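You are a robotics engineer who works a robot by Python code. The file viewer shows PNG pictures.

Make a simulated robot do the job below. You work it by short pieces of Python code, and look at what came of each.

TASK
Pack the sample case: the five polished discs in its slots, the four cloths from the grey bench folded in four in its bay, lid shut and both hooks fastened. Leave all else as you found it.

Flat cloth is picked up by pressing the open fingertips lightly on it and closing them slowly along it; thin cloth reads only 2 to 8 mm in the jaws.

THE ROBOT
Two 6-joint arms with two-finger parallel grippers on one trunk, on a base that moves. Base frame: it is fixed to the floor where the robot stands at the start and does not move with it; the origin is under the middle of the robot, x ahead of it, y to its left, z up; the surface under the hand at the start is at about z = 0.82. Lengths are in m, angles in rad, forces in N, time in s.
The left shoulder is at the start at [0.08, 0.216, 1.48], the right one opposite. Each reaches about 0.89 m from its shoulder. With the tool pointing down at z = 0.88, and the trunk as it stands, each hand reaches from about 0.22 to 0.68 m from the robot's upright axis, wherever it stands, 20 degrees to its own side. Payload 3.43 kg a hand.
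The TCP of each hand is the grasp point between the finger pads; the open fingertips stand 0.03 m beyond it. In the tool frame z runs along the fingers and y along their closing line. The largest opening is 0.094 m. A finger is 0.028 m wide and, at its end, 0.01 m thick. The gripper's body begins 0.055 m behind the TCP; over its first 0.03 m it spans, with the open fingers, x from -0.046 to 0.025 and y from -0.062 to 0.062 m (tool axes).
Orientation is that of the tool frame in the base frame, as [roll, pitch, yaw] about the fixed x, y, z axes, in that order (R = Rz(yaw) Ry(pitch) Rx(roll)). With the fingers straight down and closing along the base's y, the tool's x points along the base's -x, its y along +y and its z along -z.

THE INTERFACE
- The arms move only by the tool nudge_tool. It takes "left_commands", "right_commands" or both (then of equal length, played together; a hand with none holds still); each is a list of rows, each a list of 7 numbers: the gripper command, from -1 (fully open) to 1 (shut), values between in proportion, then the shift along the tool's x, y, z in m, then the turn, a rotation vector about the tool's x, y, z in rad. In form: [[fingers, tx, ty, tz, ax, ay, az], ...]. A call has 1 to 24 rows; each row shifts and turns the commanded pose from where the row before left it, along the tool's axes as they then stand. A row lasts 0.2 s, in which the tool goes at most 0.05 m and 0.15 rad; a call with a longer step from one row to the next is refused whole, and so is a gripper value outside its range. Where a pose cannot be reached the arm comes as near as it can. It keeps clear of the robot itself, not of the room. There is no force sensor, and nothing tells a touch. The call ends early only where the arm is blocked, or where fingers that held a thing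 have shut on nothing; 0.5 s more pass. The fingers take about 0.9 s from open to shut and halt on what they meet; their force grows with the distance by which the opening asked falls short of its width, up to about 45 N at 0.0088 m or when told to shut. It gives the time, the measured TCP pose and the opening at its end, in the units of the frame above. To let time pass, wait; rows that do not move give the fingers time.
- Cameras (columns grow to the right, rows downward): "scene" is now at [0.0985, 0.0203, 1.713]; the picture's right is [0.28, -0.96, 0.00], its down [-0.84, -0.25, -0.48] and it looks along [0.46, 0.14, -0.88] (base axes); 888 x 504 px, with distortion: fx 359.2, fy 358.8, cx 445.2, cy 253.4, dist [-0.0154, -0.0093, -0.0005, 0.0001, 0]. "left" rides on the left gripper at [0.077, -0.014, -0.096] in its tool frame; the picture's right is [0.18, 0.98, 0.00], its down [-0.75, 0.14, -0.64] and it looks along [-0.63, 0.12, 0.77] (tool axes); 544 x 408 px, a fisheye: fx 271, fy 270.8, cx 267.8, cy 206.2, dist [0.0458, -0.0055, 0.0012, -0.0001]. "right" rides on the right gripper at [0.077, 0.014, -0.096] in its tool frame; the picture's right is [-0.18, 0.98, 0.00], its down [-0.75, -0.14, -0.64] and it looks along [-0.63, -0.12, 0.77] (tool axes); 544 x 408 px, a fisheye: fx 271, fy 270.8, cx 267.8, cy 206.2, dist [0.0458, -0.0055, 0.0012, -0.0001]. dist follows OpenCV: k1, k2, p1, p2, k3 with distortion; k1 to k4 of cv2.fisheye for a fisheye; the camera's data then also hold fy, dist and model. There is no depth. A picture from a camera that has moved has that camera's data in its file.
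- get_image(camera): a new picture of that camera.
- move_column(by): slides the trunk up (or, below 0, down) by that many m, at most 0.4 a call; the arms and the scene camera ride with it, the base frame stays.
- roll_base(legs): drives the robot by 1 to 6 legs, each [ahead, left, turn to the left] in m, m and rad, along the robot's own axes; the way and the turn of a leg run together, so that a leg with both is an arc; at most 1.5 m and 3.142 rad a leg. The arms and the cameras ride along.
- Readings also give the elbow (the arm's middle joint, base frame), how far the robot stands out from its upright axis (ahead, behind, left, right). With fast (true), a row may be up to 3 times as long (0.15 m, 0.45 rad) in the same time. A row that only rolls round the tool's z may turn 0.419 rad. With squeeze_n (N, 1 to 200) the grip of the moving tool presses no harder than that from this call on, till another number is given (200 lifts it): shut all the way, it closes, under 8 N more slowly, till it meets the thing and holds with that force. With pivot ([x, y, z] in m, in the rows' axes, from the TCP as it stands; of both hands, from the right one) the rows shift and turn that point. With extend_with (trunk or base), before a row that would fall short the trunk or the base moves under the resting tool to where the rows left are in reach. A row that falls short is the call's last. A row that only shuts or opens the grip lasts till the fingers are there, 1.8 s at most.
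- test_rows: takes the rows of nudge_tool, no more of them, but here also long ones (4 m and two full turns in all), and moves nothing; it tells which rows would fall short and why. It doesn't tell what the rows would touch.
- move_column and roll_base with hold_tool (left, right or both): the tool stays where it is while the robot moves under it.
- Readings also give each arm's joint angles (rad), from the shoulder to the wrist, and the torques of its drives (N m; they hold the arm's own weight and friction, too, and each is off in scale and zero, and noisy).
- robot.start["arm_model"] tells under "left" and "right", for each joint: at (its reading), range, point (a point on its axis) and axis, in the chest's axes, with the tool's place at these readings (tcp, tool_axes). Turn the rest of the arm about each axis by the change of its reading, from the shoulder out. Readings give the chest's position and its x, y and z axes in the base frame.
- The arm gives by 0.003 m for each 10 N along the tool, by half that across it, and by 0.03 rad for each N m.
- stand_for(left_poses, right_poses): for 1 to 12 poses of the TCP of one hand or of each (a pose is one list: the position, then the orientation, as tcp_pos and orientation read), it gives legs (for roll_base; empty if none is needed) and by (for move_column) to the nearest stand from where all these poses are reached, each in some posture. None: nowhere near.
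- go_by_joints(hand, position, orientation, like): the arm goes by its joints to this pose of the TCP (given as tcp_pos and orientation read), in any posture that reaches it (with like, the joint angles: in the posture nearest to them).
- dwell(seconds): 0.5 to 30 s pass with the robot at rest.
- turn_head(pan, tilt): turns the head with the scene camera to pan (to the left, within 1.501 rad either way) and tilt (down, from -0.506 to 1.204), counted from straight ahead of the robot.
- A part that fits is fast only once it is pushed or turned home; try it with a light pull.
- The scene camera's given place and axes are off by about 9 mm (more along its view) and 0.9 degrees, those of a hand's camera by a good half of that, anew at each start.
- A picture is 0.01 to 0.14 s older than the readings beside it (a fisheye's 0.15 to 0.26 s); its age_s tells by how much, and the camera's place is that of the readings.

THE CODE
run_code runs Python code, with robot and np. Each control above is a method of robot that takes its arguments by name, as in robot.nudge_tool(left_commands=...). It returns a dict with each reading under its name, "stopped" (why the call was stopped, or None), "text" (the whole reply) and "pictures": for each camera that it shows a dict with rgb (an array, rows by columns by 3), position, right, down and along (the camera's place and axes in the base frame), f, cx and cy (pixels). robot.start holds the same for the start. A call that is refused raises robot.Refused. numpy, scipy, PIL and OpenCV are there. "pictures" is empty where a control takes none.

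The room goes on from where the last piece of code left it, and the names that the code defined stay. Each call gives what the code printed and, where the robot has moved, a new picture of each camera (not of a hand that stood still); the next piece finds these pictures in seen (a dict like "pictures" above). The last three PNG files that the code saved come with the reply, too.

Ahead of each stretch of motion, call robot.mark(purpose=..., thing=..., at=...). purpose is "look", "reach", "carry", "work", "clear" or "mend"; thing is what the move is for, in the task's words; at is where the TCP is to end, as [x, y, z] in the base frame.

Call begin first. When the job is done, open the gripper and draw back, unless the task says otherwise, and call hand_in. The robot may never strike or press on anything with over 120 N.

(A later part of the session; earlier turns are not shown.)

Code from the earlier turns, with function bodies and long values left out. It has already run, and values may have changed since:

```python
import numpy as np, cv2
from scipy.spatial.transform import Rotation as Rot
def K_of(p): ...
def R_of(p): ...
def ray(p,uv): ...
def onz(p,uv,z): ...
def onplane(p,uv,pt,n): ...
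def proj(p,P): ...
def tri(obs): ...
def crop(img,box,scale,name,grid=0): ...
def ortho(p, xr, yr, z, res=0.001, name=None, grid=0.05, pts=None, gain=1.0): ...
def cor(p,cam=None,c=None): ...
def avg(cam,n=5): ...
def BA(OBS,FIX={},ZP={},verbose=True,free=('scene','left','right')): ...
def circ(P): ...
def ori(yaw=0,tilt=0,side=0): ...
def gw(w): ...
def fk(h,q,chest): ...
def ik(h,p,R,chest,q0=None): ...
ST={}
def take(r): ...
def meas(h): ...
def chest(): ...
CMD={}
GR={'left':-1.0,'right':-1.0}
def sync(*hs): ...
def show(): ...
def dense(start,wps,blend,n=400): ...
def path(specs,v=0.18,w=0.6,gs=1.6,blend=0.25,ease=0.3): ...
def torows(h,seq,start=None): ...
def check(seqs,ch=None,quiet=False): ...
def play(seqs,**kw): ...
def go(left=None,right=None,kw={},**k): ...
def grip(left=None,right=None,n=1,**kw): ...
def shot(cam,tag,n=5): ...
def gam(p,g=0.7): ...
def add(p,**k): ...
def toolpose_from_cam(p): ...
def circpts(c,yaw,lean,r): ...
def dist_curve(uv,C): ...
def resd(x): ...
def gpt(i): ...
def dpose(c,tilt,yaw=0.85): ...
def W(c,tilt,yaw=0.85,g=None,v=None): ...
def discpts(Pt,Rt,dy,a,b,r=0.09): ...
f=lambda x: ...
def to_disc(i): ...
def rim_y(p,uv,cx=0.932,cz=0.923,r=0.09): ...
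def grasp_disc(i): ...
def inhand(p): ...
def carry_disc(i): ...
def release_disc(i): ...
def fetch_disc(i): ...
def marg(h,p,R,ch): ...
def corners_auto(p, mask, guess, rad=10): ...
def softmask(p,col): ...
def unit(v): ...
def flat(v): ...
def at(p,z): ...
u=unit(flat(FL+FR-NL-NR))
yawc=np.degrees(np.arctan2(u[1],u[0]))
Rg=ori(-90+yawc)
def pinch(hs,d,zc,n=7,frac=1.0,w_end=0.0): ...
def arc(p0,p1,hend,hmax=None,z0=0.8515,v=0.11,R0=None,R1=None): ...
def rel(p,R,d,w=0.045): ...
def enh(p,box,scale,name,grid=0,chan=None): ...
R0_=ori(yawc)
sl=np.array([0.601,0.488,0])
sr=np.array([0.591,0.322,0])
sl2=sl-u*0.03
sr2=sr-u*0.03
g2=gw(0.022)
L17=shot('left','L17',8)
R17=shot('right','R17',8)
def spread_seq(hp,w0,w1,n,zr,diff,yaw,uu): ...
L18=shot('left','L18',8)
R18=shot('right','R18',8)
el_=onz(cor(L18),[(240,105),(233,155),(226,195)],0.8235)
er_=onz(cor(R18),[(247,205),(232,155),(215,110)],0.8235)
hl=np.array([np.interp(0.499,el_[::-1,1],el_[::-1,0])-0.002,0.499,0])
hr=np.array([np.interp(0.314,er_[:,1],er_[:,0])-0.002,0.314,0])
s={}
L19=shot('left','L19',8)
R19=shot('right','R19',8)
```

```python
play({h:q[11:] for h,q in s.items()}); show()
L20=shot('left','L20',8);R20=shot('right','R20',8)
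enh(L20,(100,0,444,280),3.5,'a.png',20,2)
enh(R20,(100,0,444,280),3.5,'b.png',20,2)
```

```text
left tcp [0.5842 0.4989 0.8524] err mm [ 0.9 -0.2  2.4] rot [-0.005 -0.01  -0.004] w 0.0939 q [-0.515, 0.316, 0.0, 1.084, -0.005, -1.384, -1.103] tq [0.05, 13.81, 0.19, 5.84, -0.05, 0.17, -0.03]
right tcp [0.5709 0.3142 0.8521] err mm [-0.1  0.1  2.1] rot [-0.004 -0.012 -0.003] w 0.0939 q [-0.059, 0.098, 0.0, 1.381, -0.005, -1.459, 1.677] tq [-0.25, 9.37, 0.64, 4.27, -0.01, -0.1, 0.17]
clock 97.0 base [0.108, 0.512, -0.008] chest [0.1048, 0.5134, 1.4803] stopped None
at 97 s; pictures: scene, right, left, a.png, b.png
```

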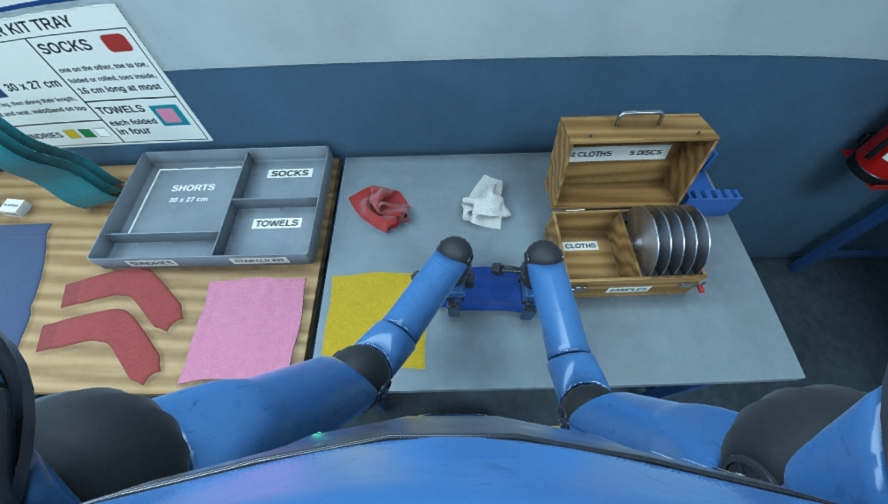

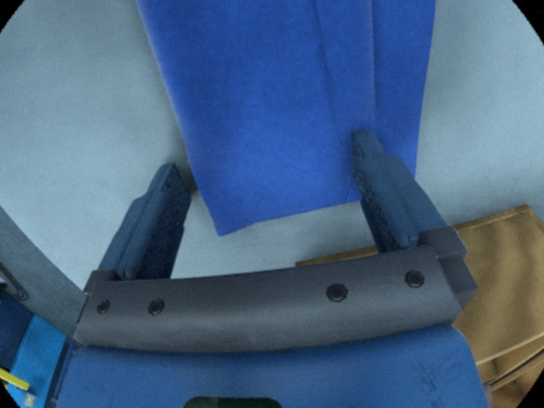

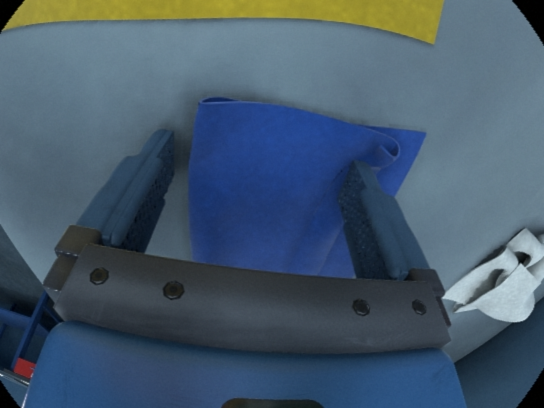

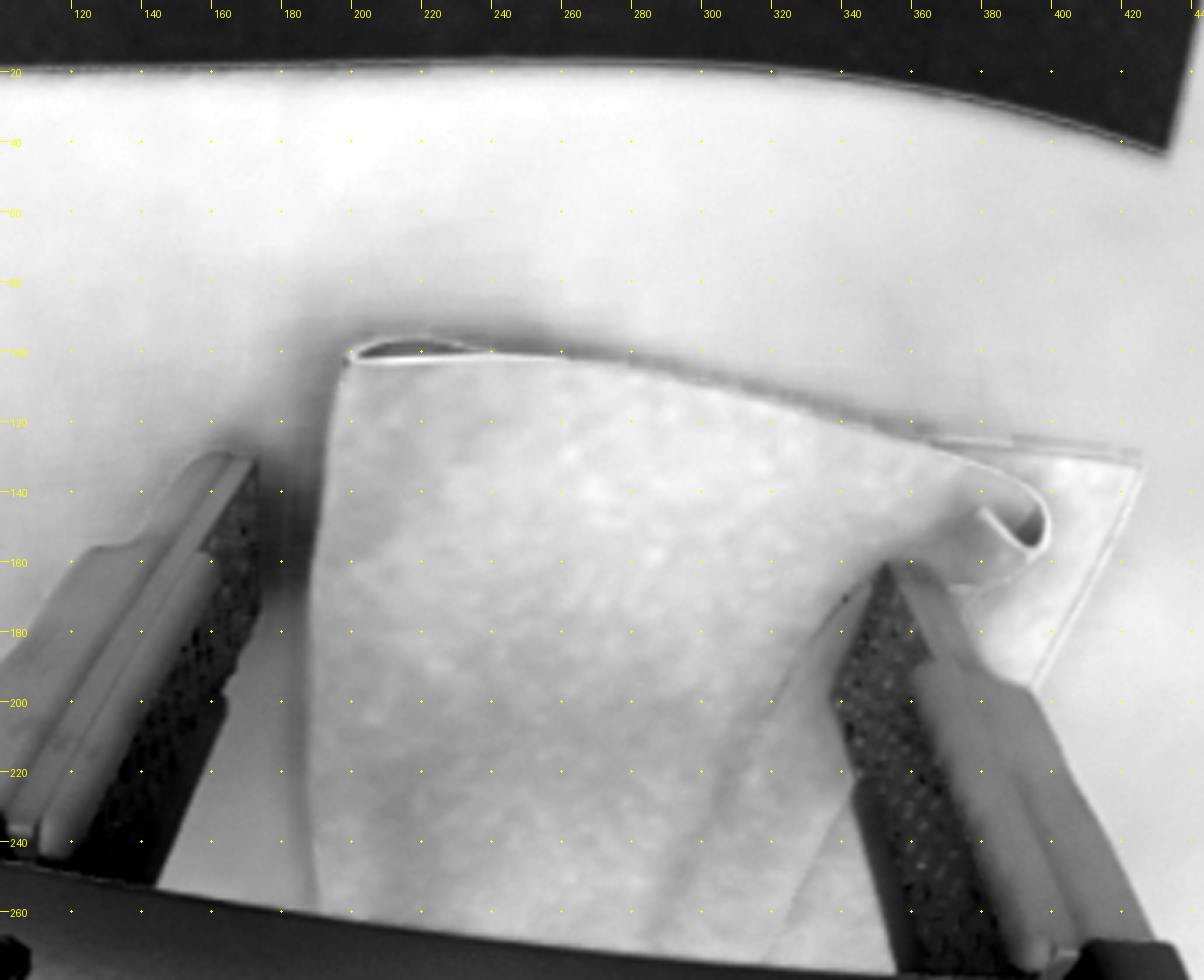

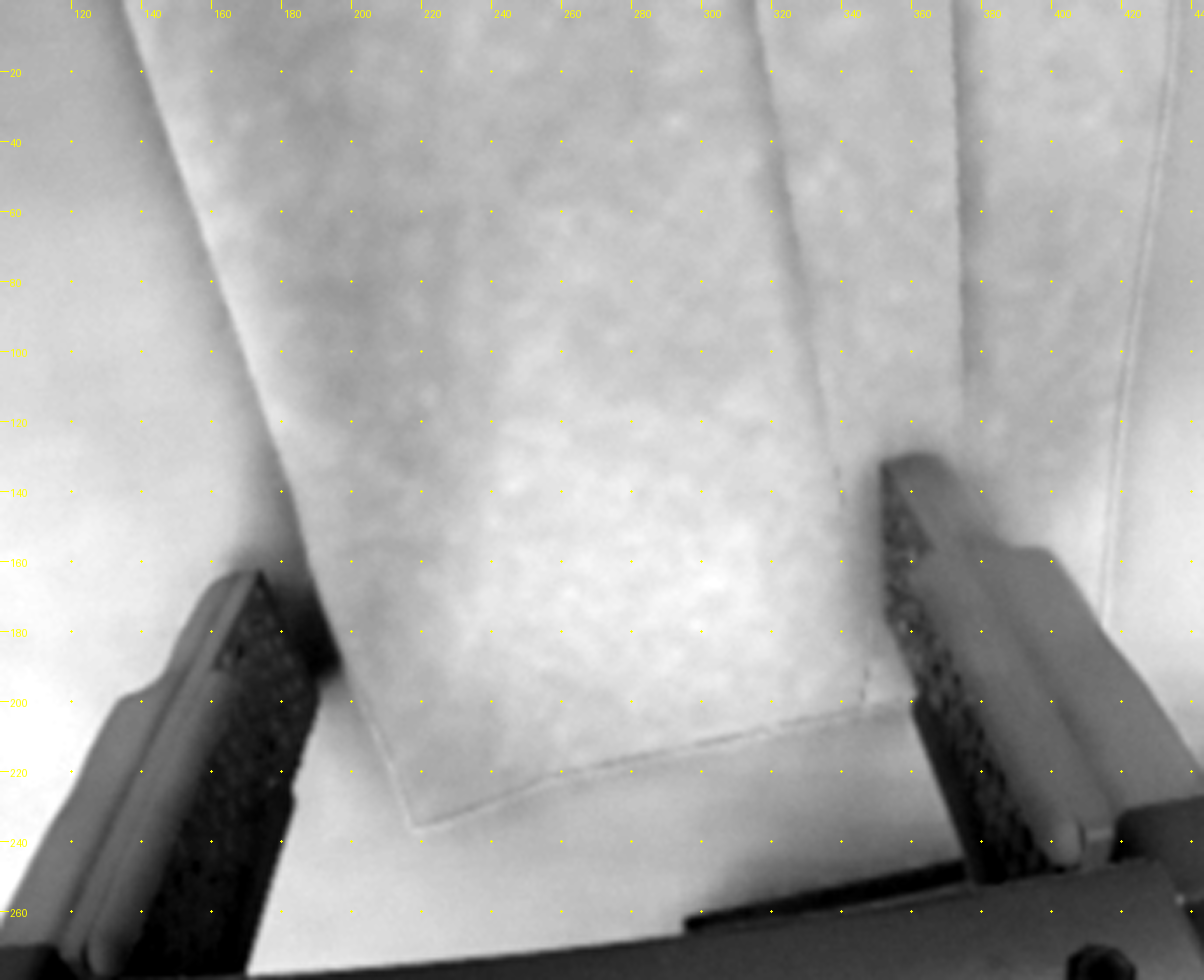

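```python
cl=onz(cor(L20),[(198,102),(192,135),(188,170),(190,250)],0.824);cr=onz(cor(R20),[(218,237),(200,190),(185,140),(150,40)],0.824);print(cl,cr)
gl=np.array([cl[1][0]+0.028,0.508,0]); gr=np.array([cr[1][0]+0.028,0.302,0])
robot.mark(purpose='mend',thing='blue cloth, crease',at=list(at(gl,0.8505)))
def down_to(h,g,R,w,zc,zh=0.868):
    p,Rc=CMD[h]
    return [(at(p,zh),Rc,None,0.08),(at(g,zh),R,gw(w),0.1),(at(g,zc+0.008),R,None,0.05),(at(g,zc),R,None,0.025)]
go(left=down_to('left',gl,Rg,0.038,0.8505),right=down_to('right',gr,Rg,0.038,0.8505)); show()
L21=shot('left','L21',5);R21=shot('right','R21',5)
```

```text
[[0.5509 0.532  0.824 ]
 [0.5477 0.5145 0.824 ]
 [0.5447 0.4933 0.824 ]
 [0.5409 0.4262 0.824 ]] [[0.5284 0.2724 0.824 ]
 [0.5323 0.3112 0.824 ]
 [0.5369 0.3425 0.824 ]
 [0.5403 0.3937 0.824 ]]
left tcp [0.5774 0.508  0.8526] err mm [1.7 0.  2.1] rot [-0.002 -0.005  0.002] w 0.0375 q [-0.504, 0.288, 0.0, 1.126, 0.0, -1.41, -1.108] tq [0.28, 12.7, 0.18, 5.58, 0.08, 0.2, -0.08]
right tcp [0.5603 0.3015 0.8524] err mm [ 0.  -0.5  1.9] rot [-0.    -0.004 -0.003] w 0.0381 q [-0.023, 0.073, 0.0, 1.41, 0.0, -1.482, 1.641] tq [-0.22, 8.29, 0.63, 4.55, 0.05, -0.26, 0.07]
clock 99.6 base [0.108, 0.512, -0.008] chest [0.105, 0.5134, 1.4803] stopped None
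at 100 s; pictures: scene, right, left
```

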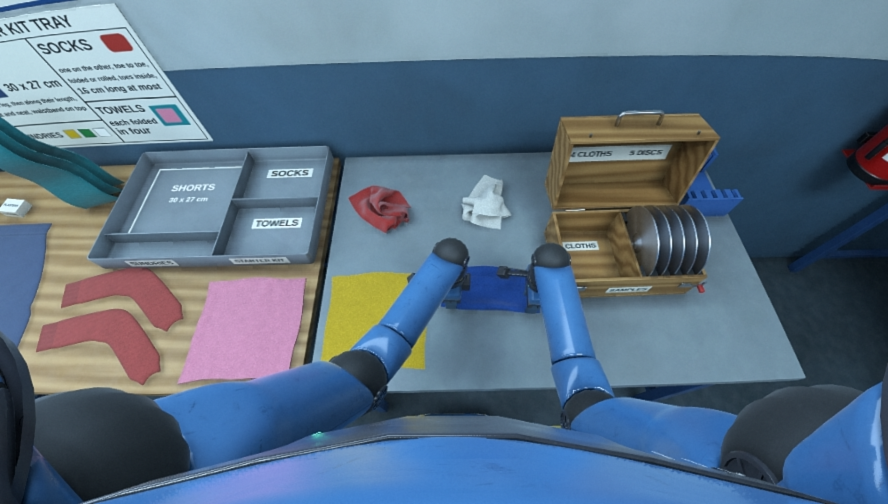

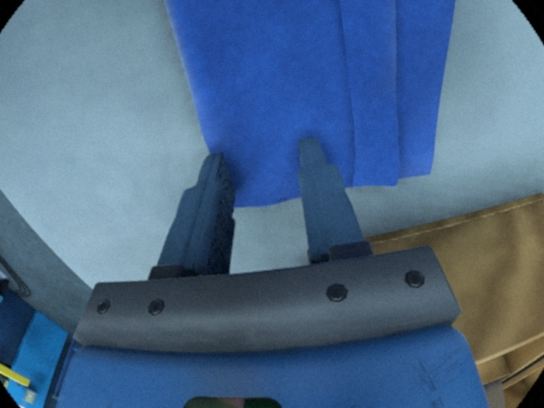

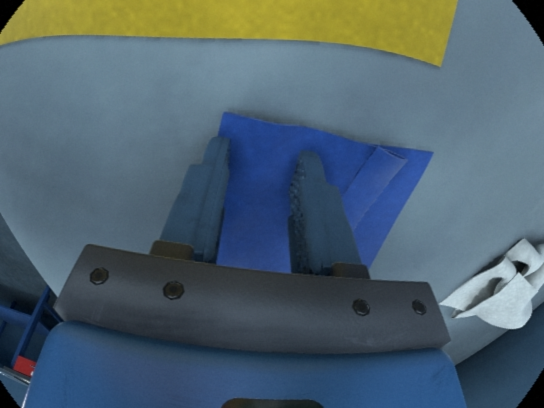

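```python
pinch(['left','right'],{'left':u,'right':u},0.8508,n=6); show()
pl=CMD['left'][0];pr=CMD['right'][0]
robot.mark(purpose='mend',thing='blue cloth, turned-back hem',at=list(pl+u*0.04+[0,0,0.074]))
if min(ST['left_width'],ST['right_width'])>0.0025:
    go(left=[(pl+u*0.008+[0,0,0.03],Rg,None,0.1),(pl+u*0.04+[0,0,0.074],Rg,None,0.12)],right=[(pr+u*0.008+[0,0,0.03],Rg,None,0.1),(pr+u*0.04+[0,0,0.074],Rg,None,0.12)]); show()
L22=shot('left','L22',5);R22=shot('right','R22',5);S22=shot('scene','S22',5)
enh(L22,(100,0,444,280),3.5,'a.png',20,2)
enh(R22,(100,0,444,280),3.5,'b.png',20,2)
```

```text
left tcp [0.5935 0.5069 0.8529] err mm [ 0.3 -0.1  2.1] rot [-0.002 -0.005  0.001] w 0.0046 q [-0.489, 0.339, 0.0, 1.052, 0.0, -1.386, -1.127] tq [0.42, 14.22, 0.15, 5.69, -0.15, 0.32, -0.05]
right tcp [0.5781 0.3008 0.8528] err mm [ 0.4 -0.2  2. ] rot [-0.    -0.004 -0.005] w 0.0034 q [-0.021, 0.126, 0.0, 1.347, 0.0, -1.47, 1.641] tq [-0.4, 9.64, 0.44, 4.71, -0.12, 0.23, 0.13]
clock 101.3 base [0.108, 0.512, -0.008] chest [0.1048, 0.5134, 1.4803] stopped None
left tcp [0.6342 0.5053 0.9246] err mm [ 1.1  0.4 -0.2] rot [-0.002 -0.005 -0.001] w 0.0039 q [-0.452, 0.412, 0.0, 1.171, 0.0, -1.578, -1.162] tq [0.17, 17.56, 0.18, 7.22, -0.05, 0.13, 0.0]
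right tcp [0.6185 0.2985 0.9245] err mm [ 0.8 -0.4 -0.3] rot [ 0.002 -0.004 -0.005] w 0.0034 q [-0.014, 0.218, 0.0, 1.454, 0.002, -1.669, 1.634] tq [0.18, 12.96, 0.73, 5.59, 0.06, -0.14, 0.03]
clock 103.1 base [0.108, 0.512, -0.008] chest [0.1063, 0.5132, 1.4803] stopped None
at 106 s; pictures: scene, right, left, a.png, b.png
```

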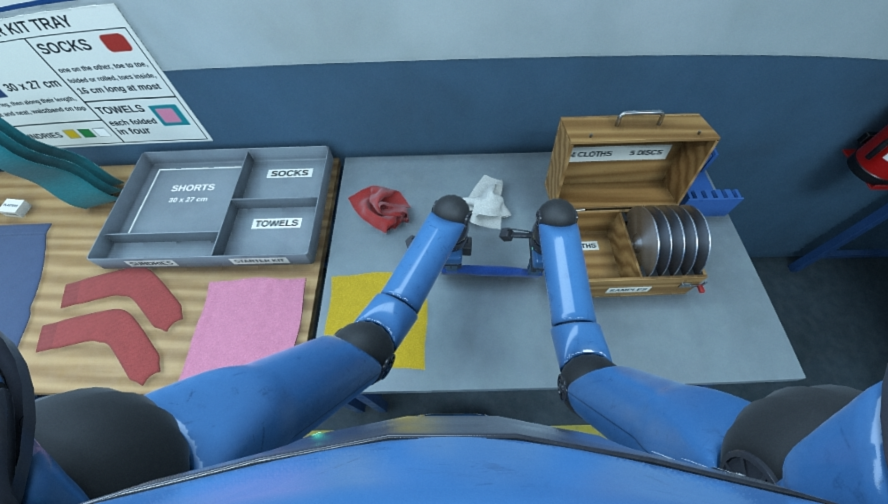

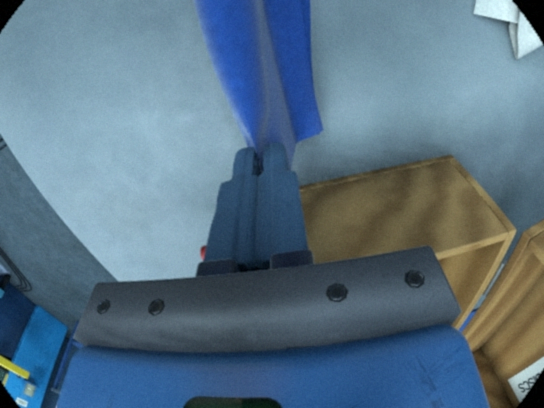

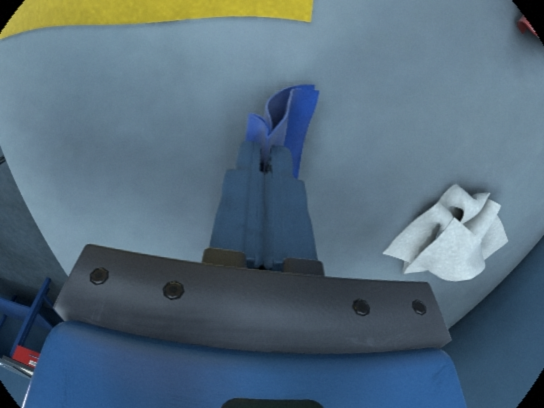

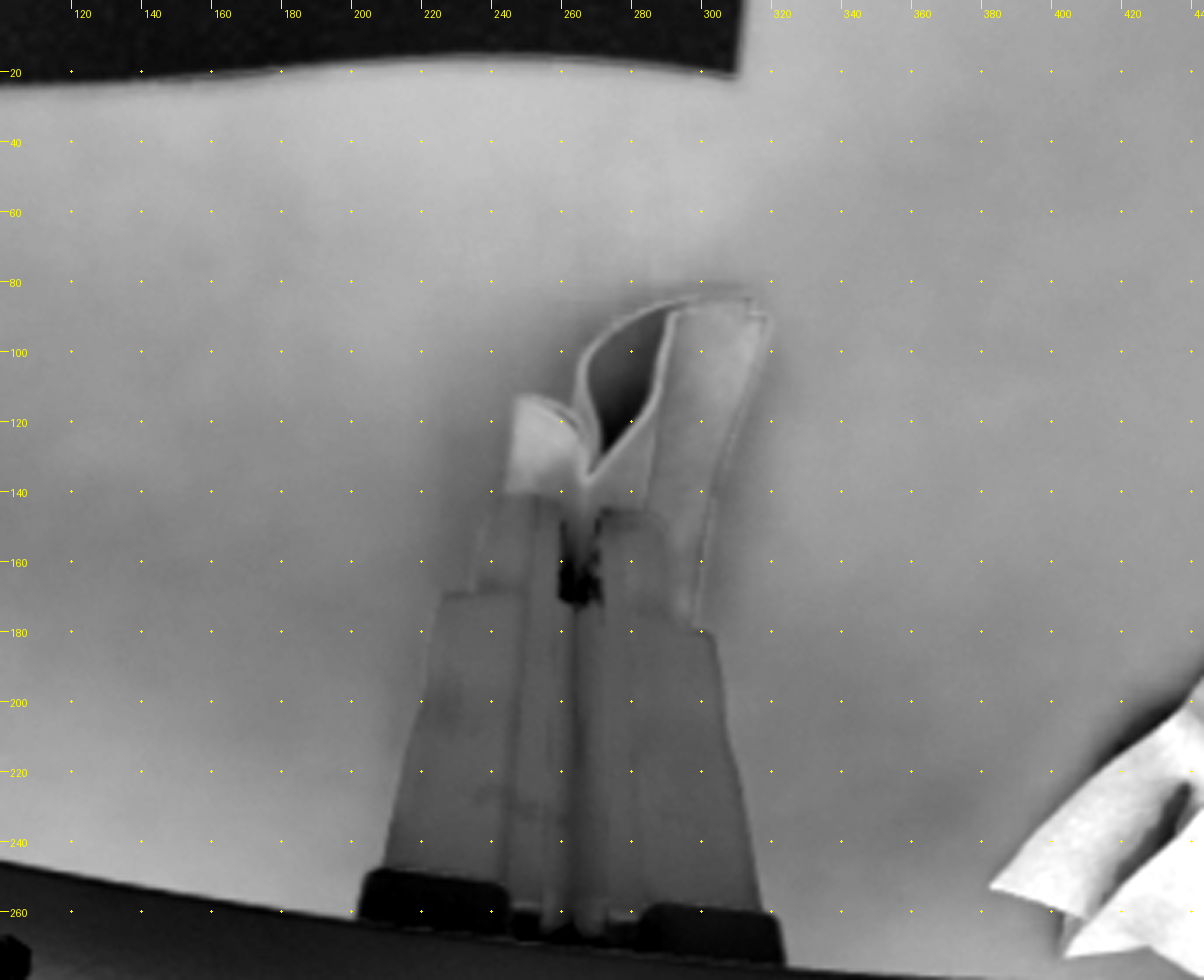

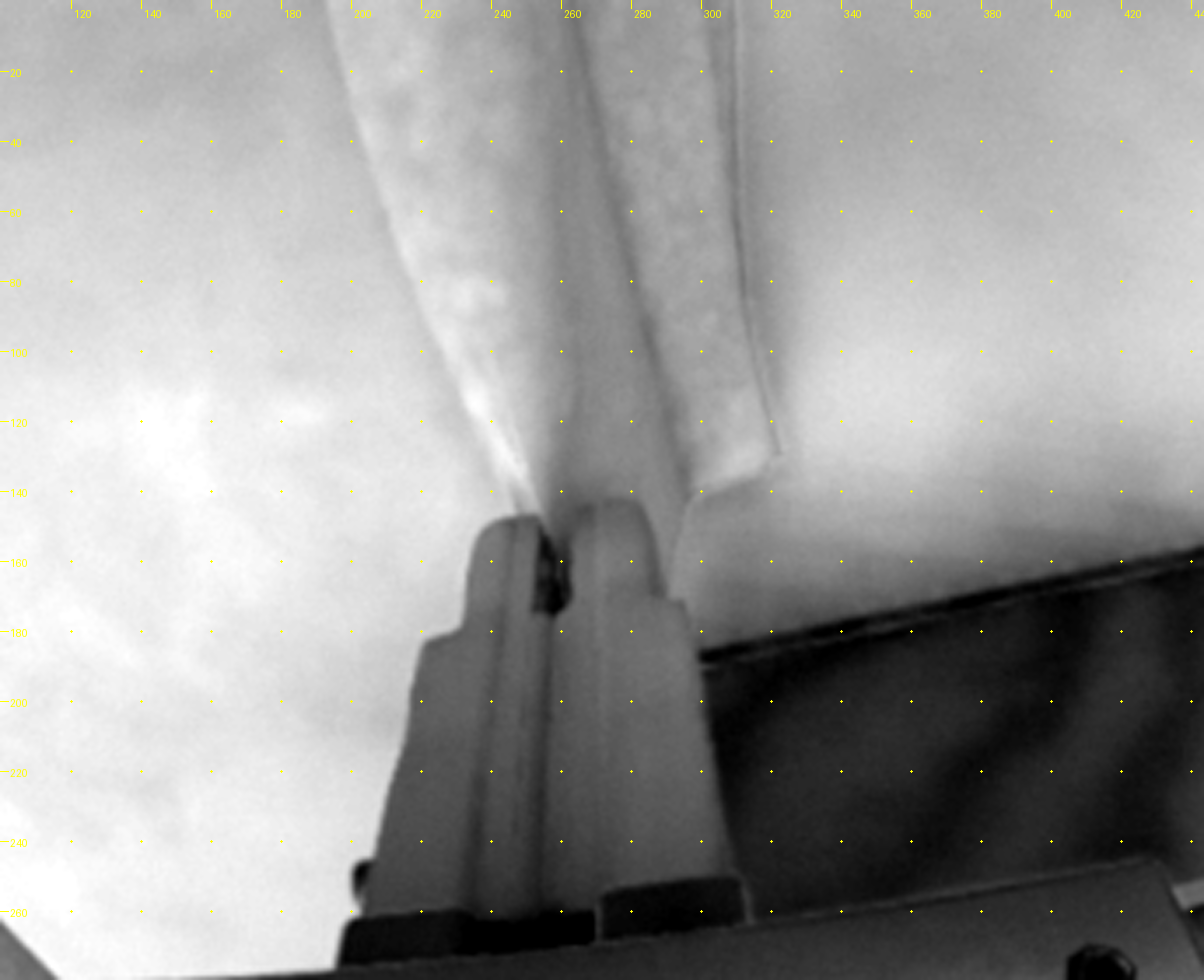

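```python
def unpinch_seq(h,d,w1,zc,n=5,start=None):
    p,R=start or CMD[h]; seq=[]
    for i in range(1,n+1):
        w=0.004+(w1-0.004)*i/n; seq.append((at(p-d*(w-0.004)/2,zc),R,gw(w)))
    seq.append(seq[-1]); return seq
pl=CMD['left'][0];pr=CMD['right'][0]
def lay(p): return [(at(p-u*0.035,0.915),Rg,None,0.1),(at(p-u*0.075,0.885),Rg,None,0.1),(at(p-u*0.10,0.861),Rg,None,0.08),(at(p-u*0.108,0.8515),Rg,None,0.04)]
robot.mark(purpose='mend',thing='blue cloth, laid back flat',at=list(at(pl-u*0.125,0.852)))
s=path({'left':lay(pl),'right':lay(pr)})
for h in s:
    s[h]+=unpinch_seq(h,u,0.039,0.8515,start=s[h][-1][:2]); p,R,g=s[h][-1]
    s[h]+=[(p+[0,0,0.008],R,g),(p+[0,0,0.03],R,g),(p+[0,0,0.06],R,g),(p+[0,0,0.075],R,g)]
check(s); play(s); show()
L23=shot('left','L23',5);R23=shot('right','R23',5);S23=shot('scene','S23',5)
enh(L23,(100,0,444,280),3.5,'a.png',20,2)
enh(R23,(100,0,444,280),3.5,'b.png',20,2)
```

```text
left rows 20 ik err 0.0000 margin 0.29 joint 5 at [0.508 0.512 0.926] elbow z min 1.122 max step 0.10 q end [-0.59  0.08  0.    1.63  0.   -1.72 -1.03]
right rows 20 ik err 0.0000 margin 0.27 joint 5 at [0.492 0.306 0.926] elbow z min 1.116 max step 0.10 q end [-0.04 -0.13  0.    1.87 -0.   -1.73  1.65]
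left tcp [0.5086 0.5122 0.9264] err mm [ 0.8  0.5 -0.1] rot [ 0.003 -0.004 -0.001] w 0.039 q [-0.585, 0.08, 0.0, 1.635, -0.003, -1.716, -1.031] tq [0.14, 11.42, 0.19, 7.11, -0.03, 0.09, -0.07]
right tcp [0.493 0.305 0.926] err mm [ 0.6 -0.7 -0.5] rot [0.    0.004 0.002] w 0.0394 q [-0.038, -0.127, 0.0, 1.861, 0.0, -1.737, 1.651] tq [-0.66, 7.17, 0.95, 5.68, -0.01, -0.17, 0.16]
clock 110.7 base [0.108, 0.512, -0.008] chest [0.1064, 0.5131, 1.4803] stopped None
at 111 s; pictures: scene, right, left, a.png, b.png
```

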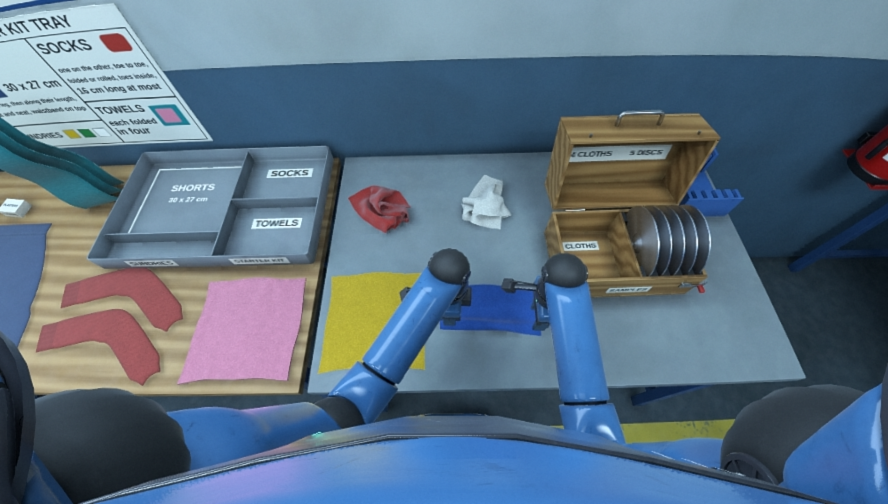

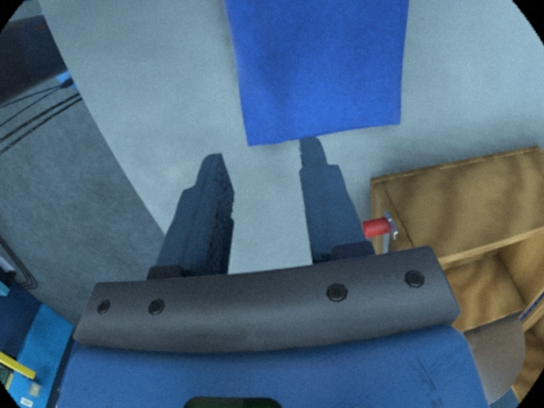

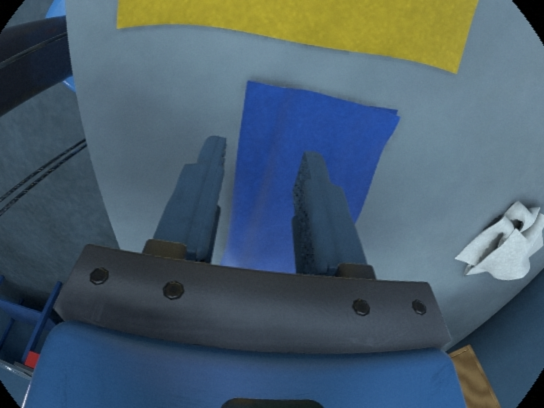

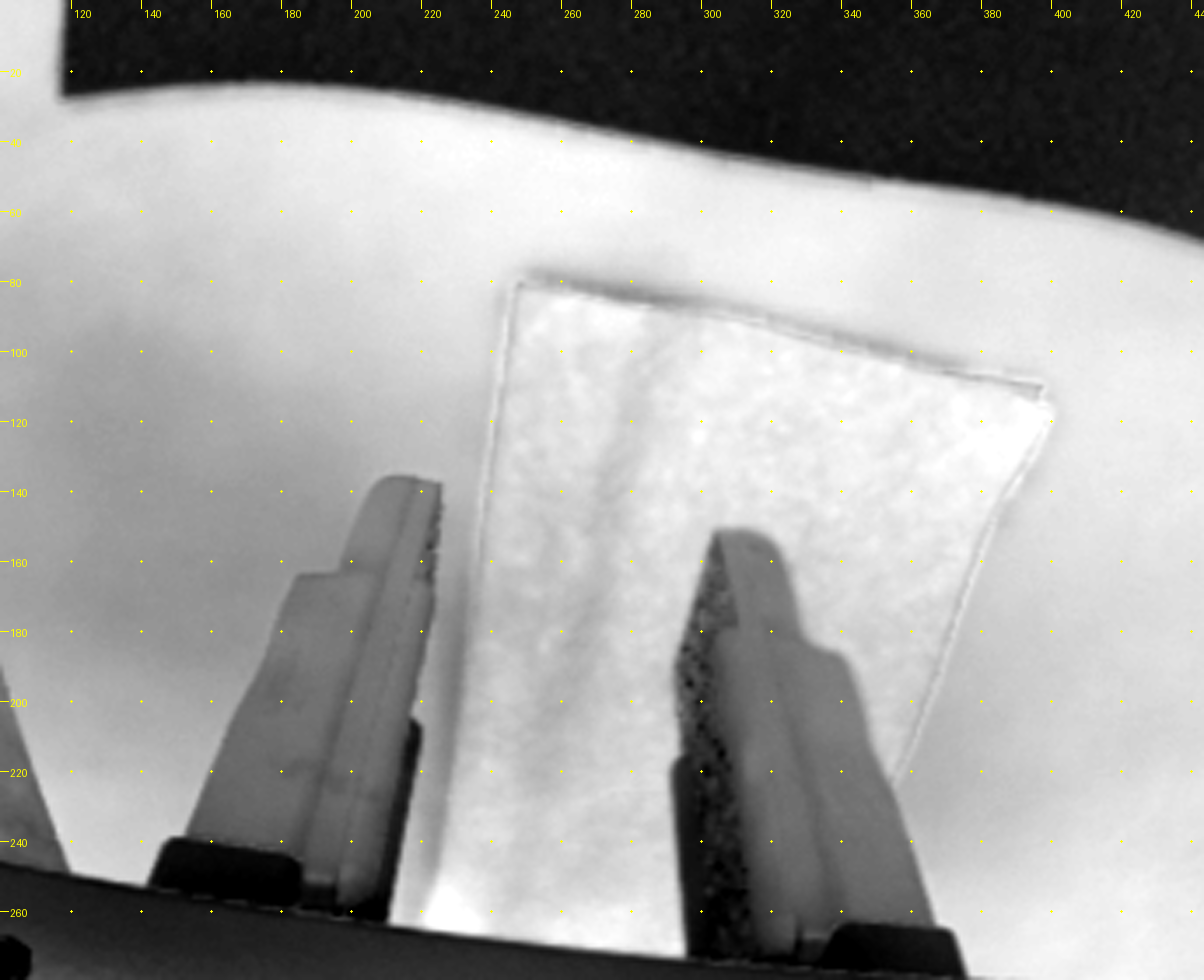

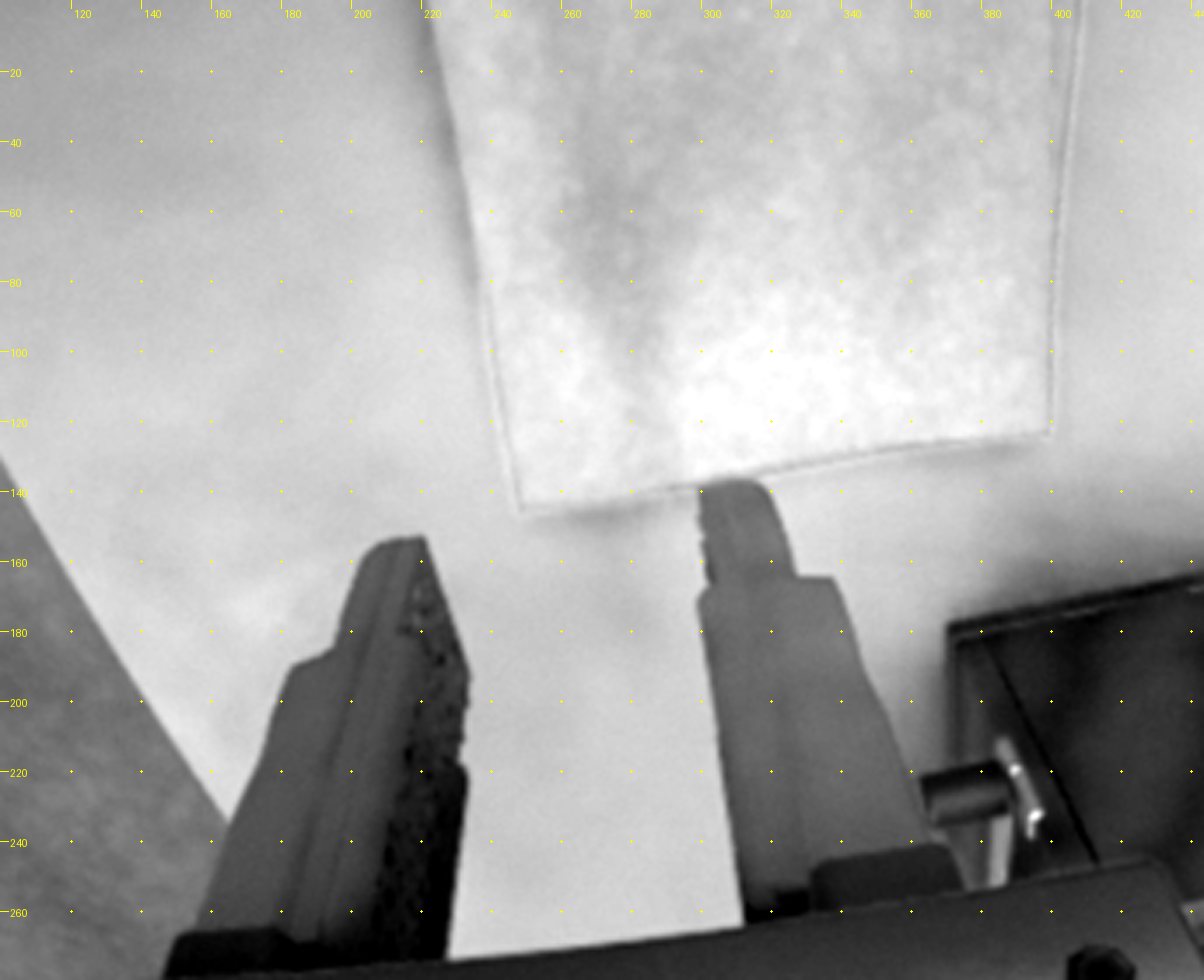

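```python
A,B=onz(cor(L23),[(246,80),(399,113)],0.8225); C,D=onz(cor(R23),[(248,146),(400,124)],0.8225); print(A,B,C,D)
mL=(A+B)/2; mR=(C+D)/2; a=unit(flat(mL-mR)); Ls=np.linalg.norm(flat(mL-mR)); yaw2=np.degrees(np.arctan2(a[1],a[0]))-90; print(Ls,yaw2)
R2_=ori(yaw2); g=mR+a*0.028
robot.mark(purpose='reach',thing='blue cloth, end of the strip',at=list(at(g,0.8505)))
pl=CMD['left'][0]
go(right=[(at(g+[-0.01,0.003,0],0.90),ori(-30),gw(0.04)),(at(g,0.875),R2_),(at(g,0.859),R2_,None,0.06),(at(g,0.8505),R2_,None,0.025)],
   left=[([0.475,0.66,0.945],Rg),([0.46,0.72,0.95],Rg),([0.455,0.745,0.95],Rg),([0.45,0.76,0.95],Rg)],w=0.7)
show()
pinch(['right'],{'right':a},0.8508,n=6); show()
R24=shot('right','R24',5);S24=shot('scene','S24',5)
enh(R24,(100,0,444,280),3.5,'b.png',20,2)
```

```text
[0.4927 0.5388 0.8225] [0.6157 0.5331 0.8225] [0.4723 0.2846 0.8225] [0.5988 0.2785 0.8225]
0.2550967493273519 -4.194495900559403
left tcp [0.4509 0.7599 0.9506] err mm [ 0.9 -0.1  0.6] rot [ 0.003 -0.004 -0.001] w 0.039 q [0.129, -0.25, 0.0, 2.047, -0.003, -1.794, -1.745] tq [0.61, 5.08, 0.2, 7.1, -0.01, 0.15, -0.11]
right tcp [0.5384 0.3094 0.8525] err mm [ 0.8 -0.1  2. ] rot [-0.004  0.     0.002] w 0.0394 q [-0.047, 0.014, 0.0, 1.482, -0.002, -1.496, 0.108] tq [-0.23, 7.87, 0.73, 4.4, 0.12, 0.13, 0.15]
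clock 115.0 base [0.108, 0.512, -0.008] chest [0.1053, 0.5135, 1.4803] stopped None
left tcp [0.4516 0.76   0.9504] err mm [1.6 0.  0.4] rot [ 0.003 -0.004 -0.001] w 0.039 q [0.129, -0.248, 0.0, 2.046, -0.003, -1.794, -1.745] tq [0.16, 4.49, 0.25, 7.31, -0.02, 0.12, -0.07]
right tcp [0.5405 0.3271 0.8525] err mm [ 1.6 -0.8  1.7] rot [-0.006  0.002  0.004] w 0.0022 q [-0.099, 0.023, 0.0, 1.471, -0.005, -1.497, 0.157] tq [-0.97, 7.6, 0.65, 4.56, 0.34, 0.01, 0.12]
clock 116.5 base [0.108, 0.512, -0.008] chest [0.1058, 0.5134, 1.4803] stopped None
at 117 s; pictures: scene, right, left, b.png
```

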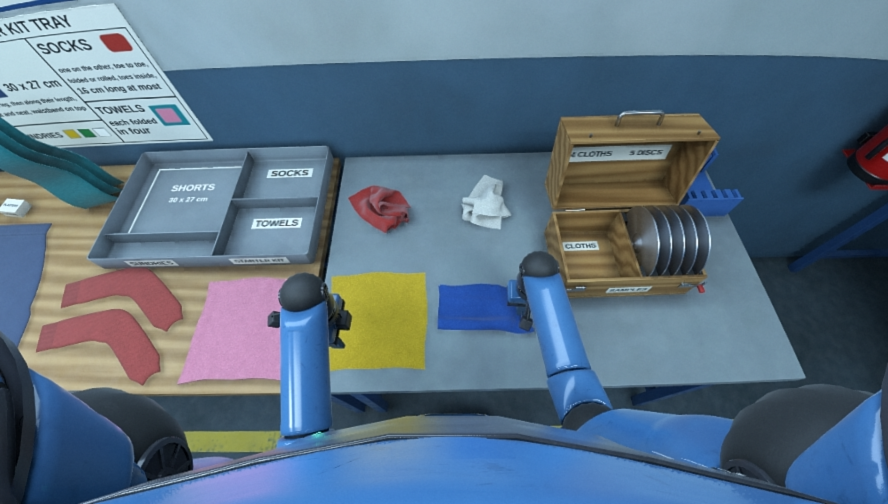

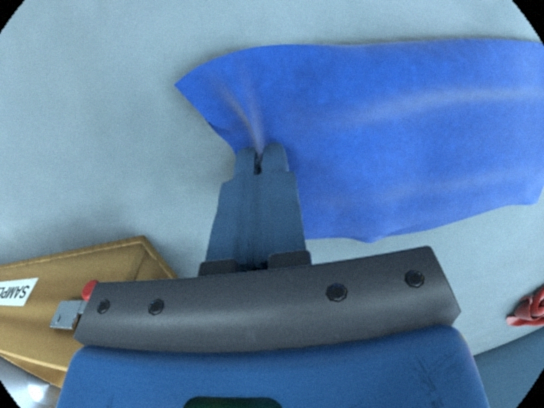

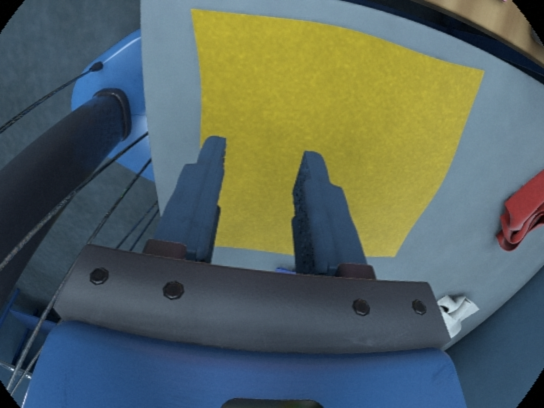

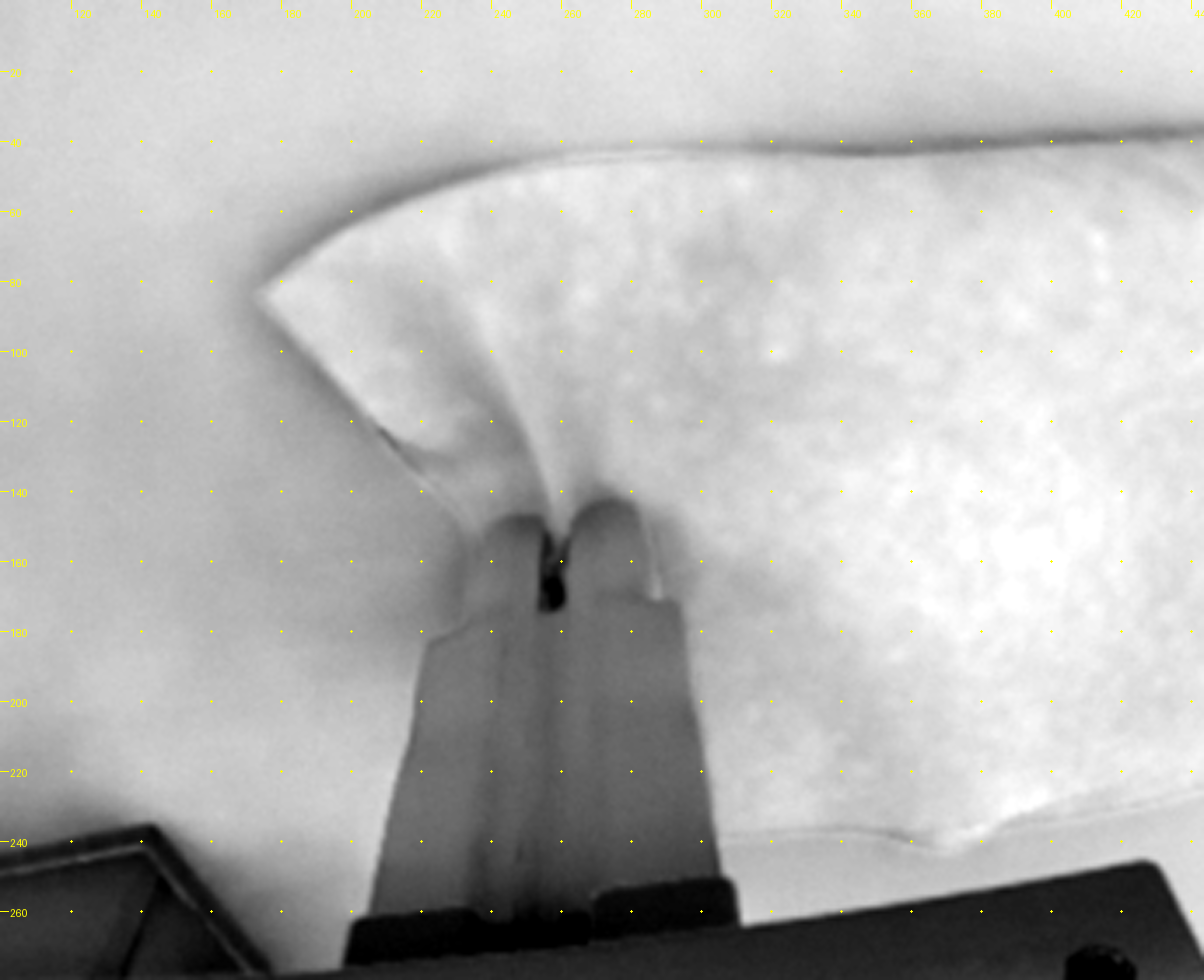

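```python
R24=shot('right','R24',15);S24=shot('scene','S24',15)
crop(gam(R24,0.9),(160,20,544,260),3.8,'a.png',20)
enh(R24,(160,40,320,200),7,'b.png',20,0)
crop(gam(S24),(425,265,555,350),9,'c.png',10)
```

```text
at 117 s; pictures: a.png, b.png, c.png
```

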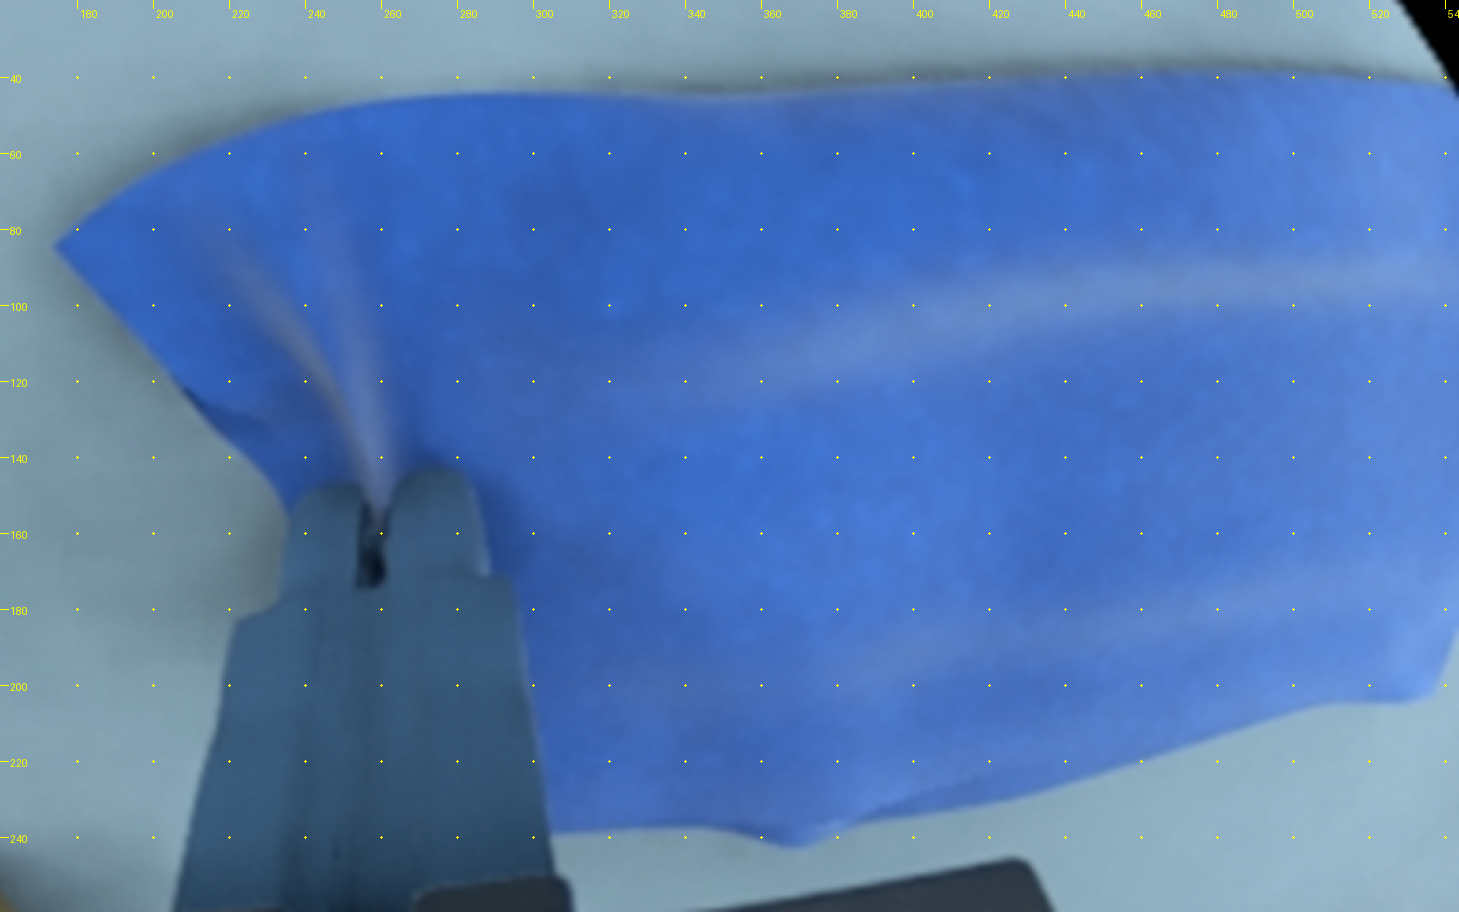

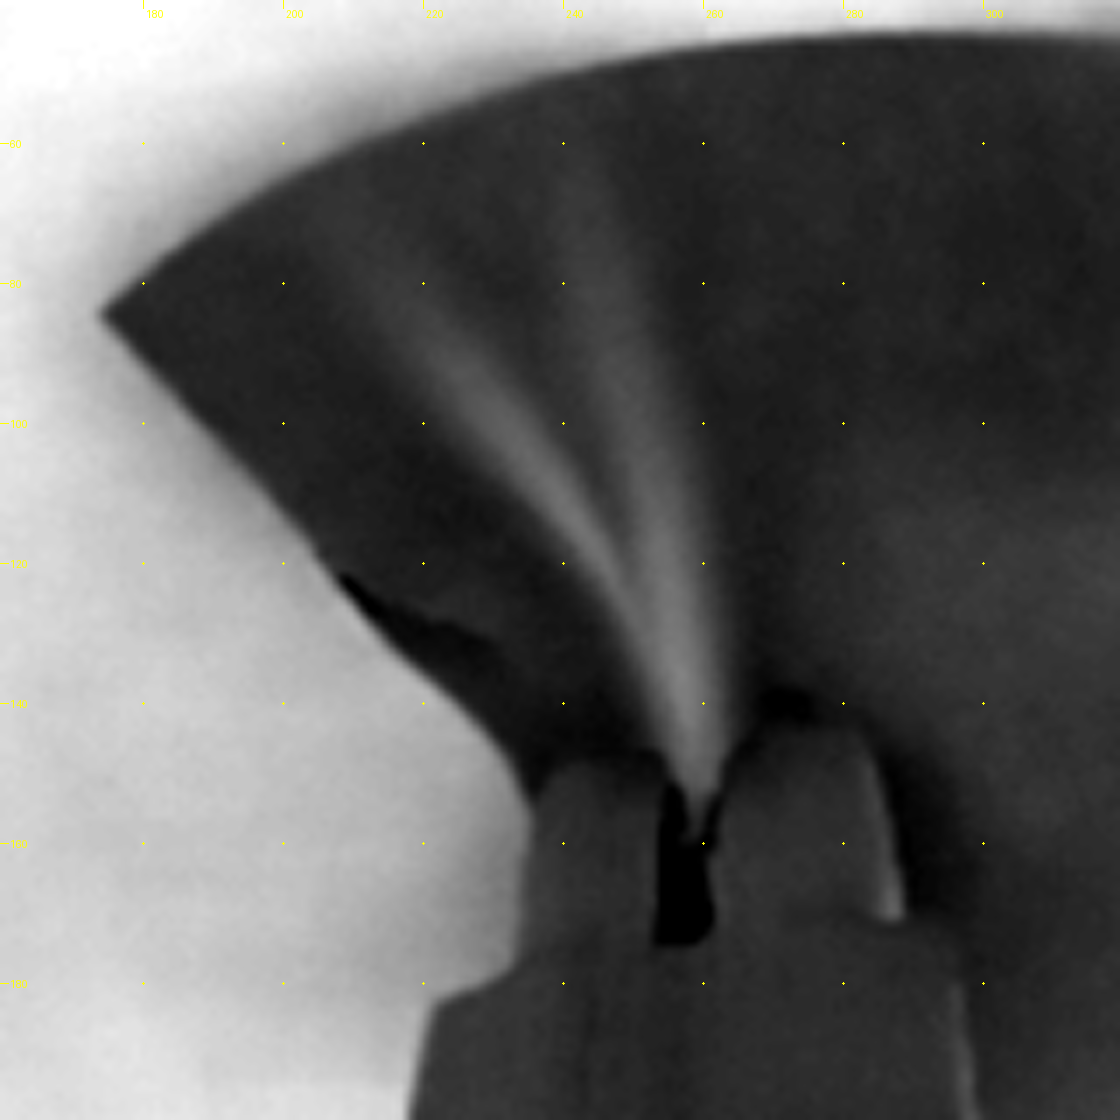

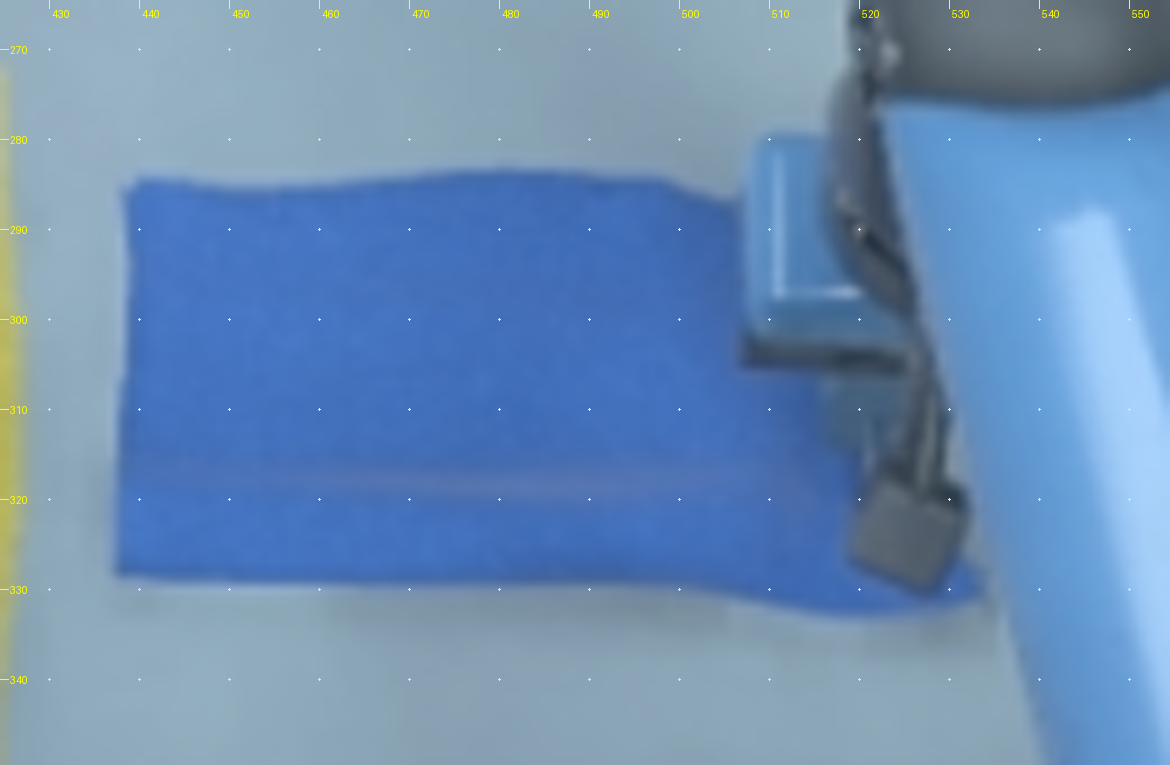

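```python
e=mL-a*0.049
robot.mark(purpose='work',thing='blue cloth, second fold',at=list(at(e,0.87)))
go(right=arc(CMD['right'][0],e,0.02,z0=0.8525)); show()
R25=shot('right','R25',8);S25=shot('scene','S25',8);L25=shot('left','L25',8)
crop(gam(R25,0.9),(80,0,464,260),3.8,'a.png',20)
crop(gam(S25),(405,255,535,350),9,'c.png',10)
```

```text
left tcp [0.4518 0.76   0.9504] err mm [1.8 0.  0.4] rot [ 0.003 -0.004 -0.001] w 0.039 q [0.129, -0.248, 0.0, 2.046, -0.003, -1.794, -1.745] tq [0.1, 4.68, 0.28, 7.46, -0.04, 0.11, -0.05]
right tcp [0.5522 0.4866 0.872 ] err mm [ 1.6 -0.5 -0.5] rot [ 0.    -0.002  0.004] w 0.0022 q [-0.487, 0.173, 0.0, 1.349, 0.0, -1.52, 0.546] tq [0.24, 11.92, 1.06, 5.87, 0.02, -0.14, 0.09]
clock 120.0 base [0.108, 0.512, -0.008] chest [0.1062, 0.5133, 1.4803] stopped None
at 120 s; pictures: scene, right, a.png, c.png
```

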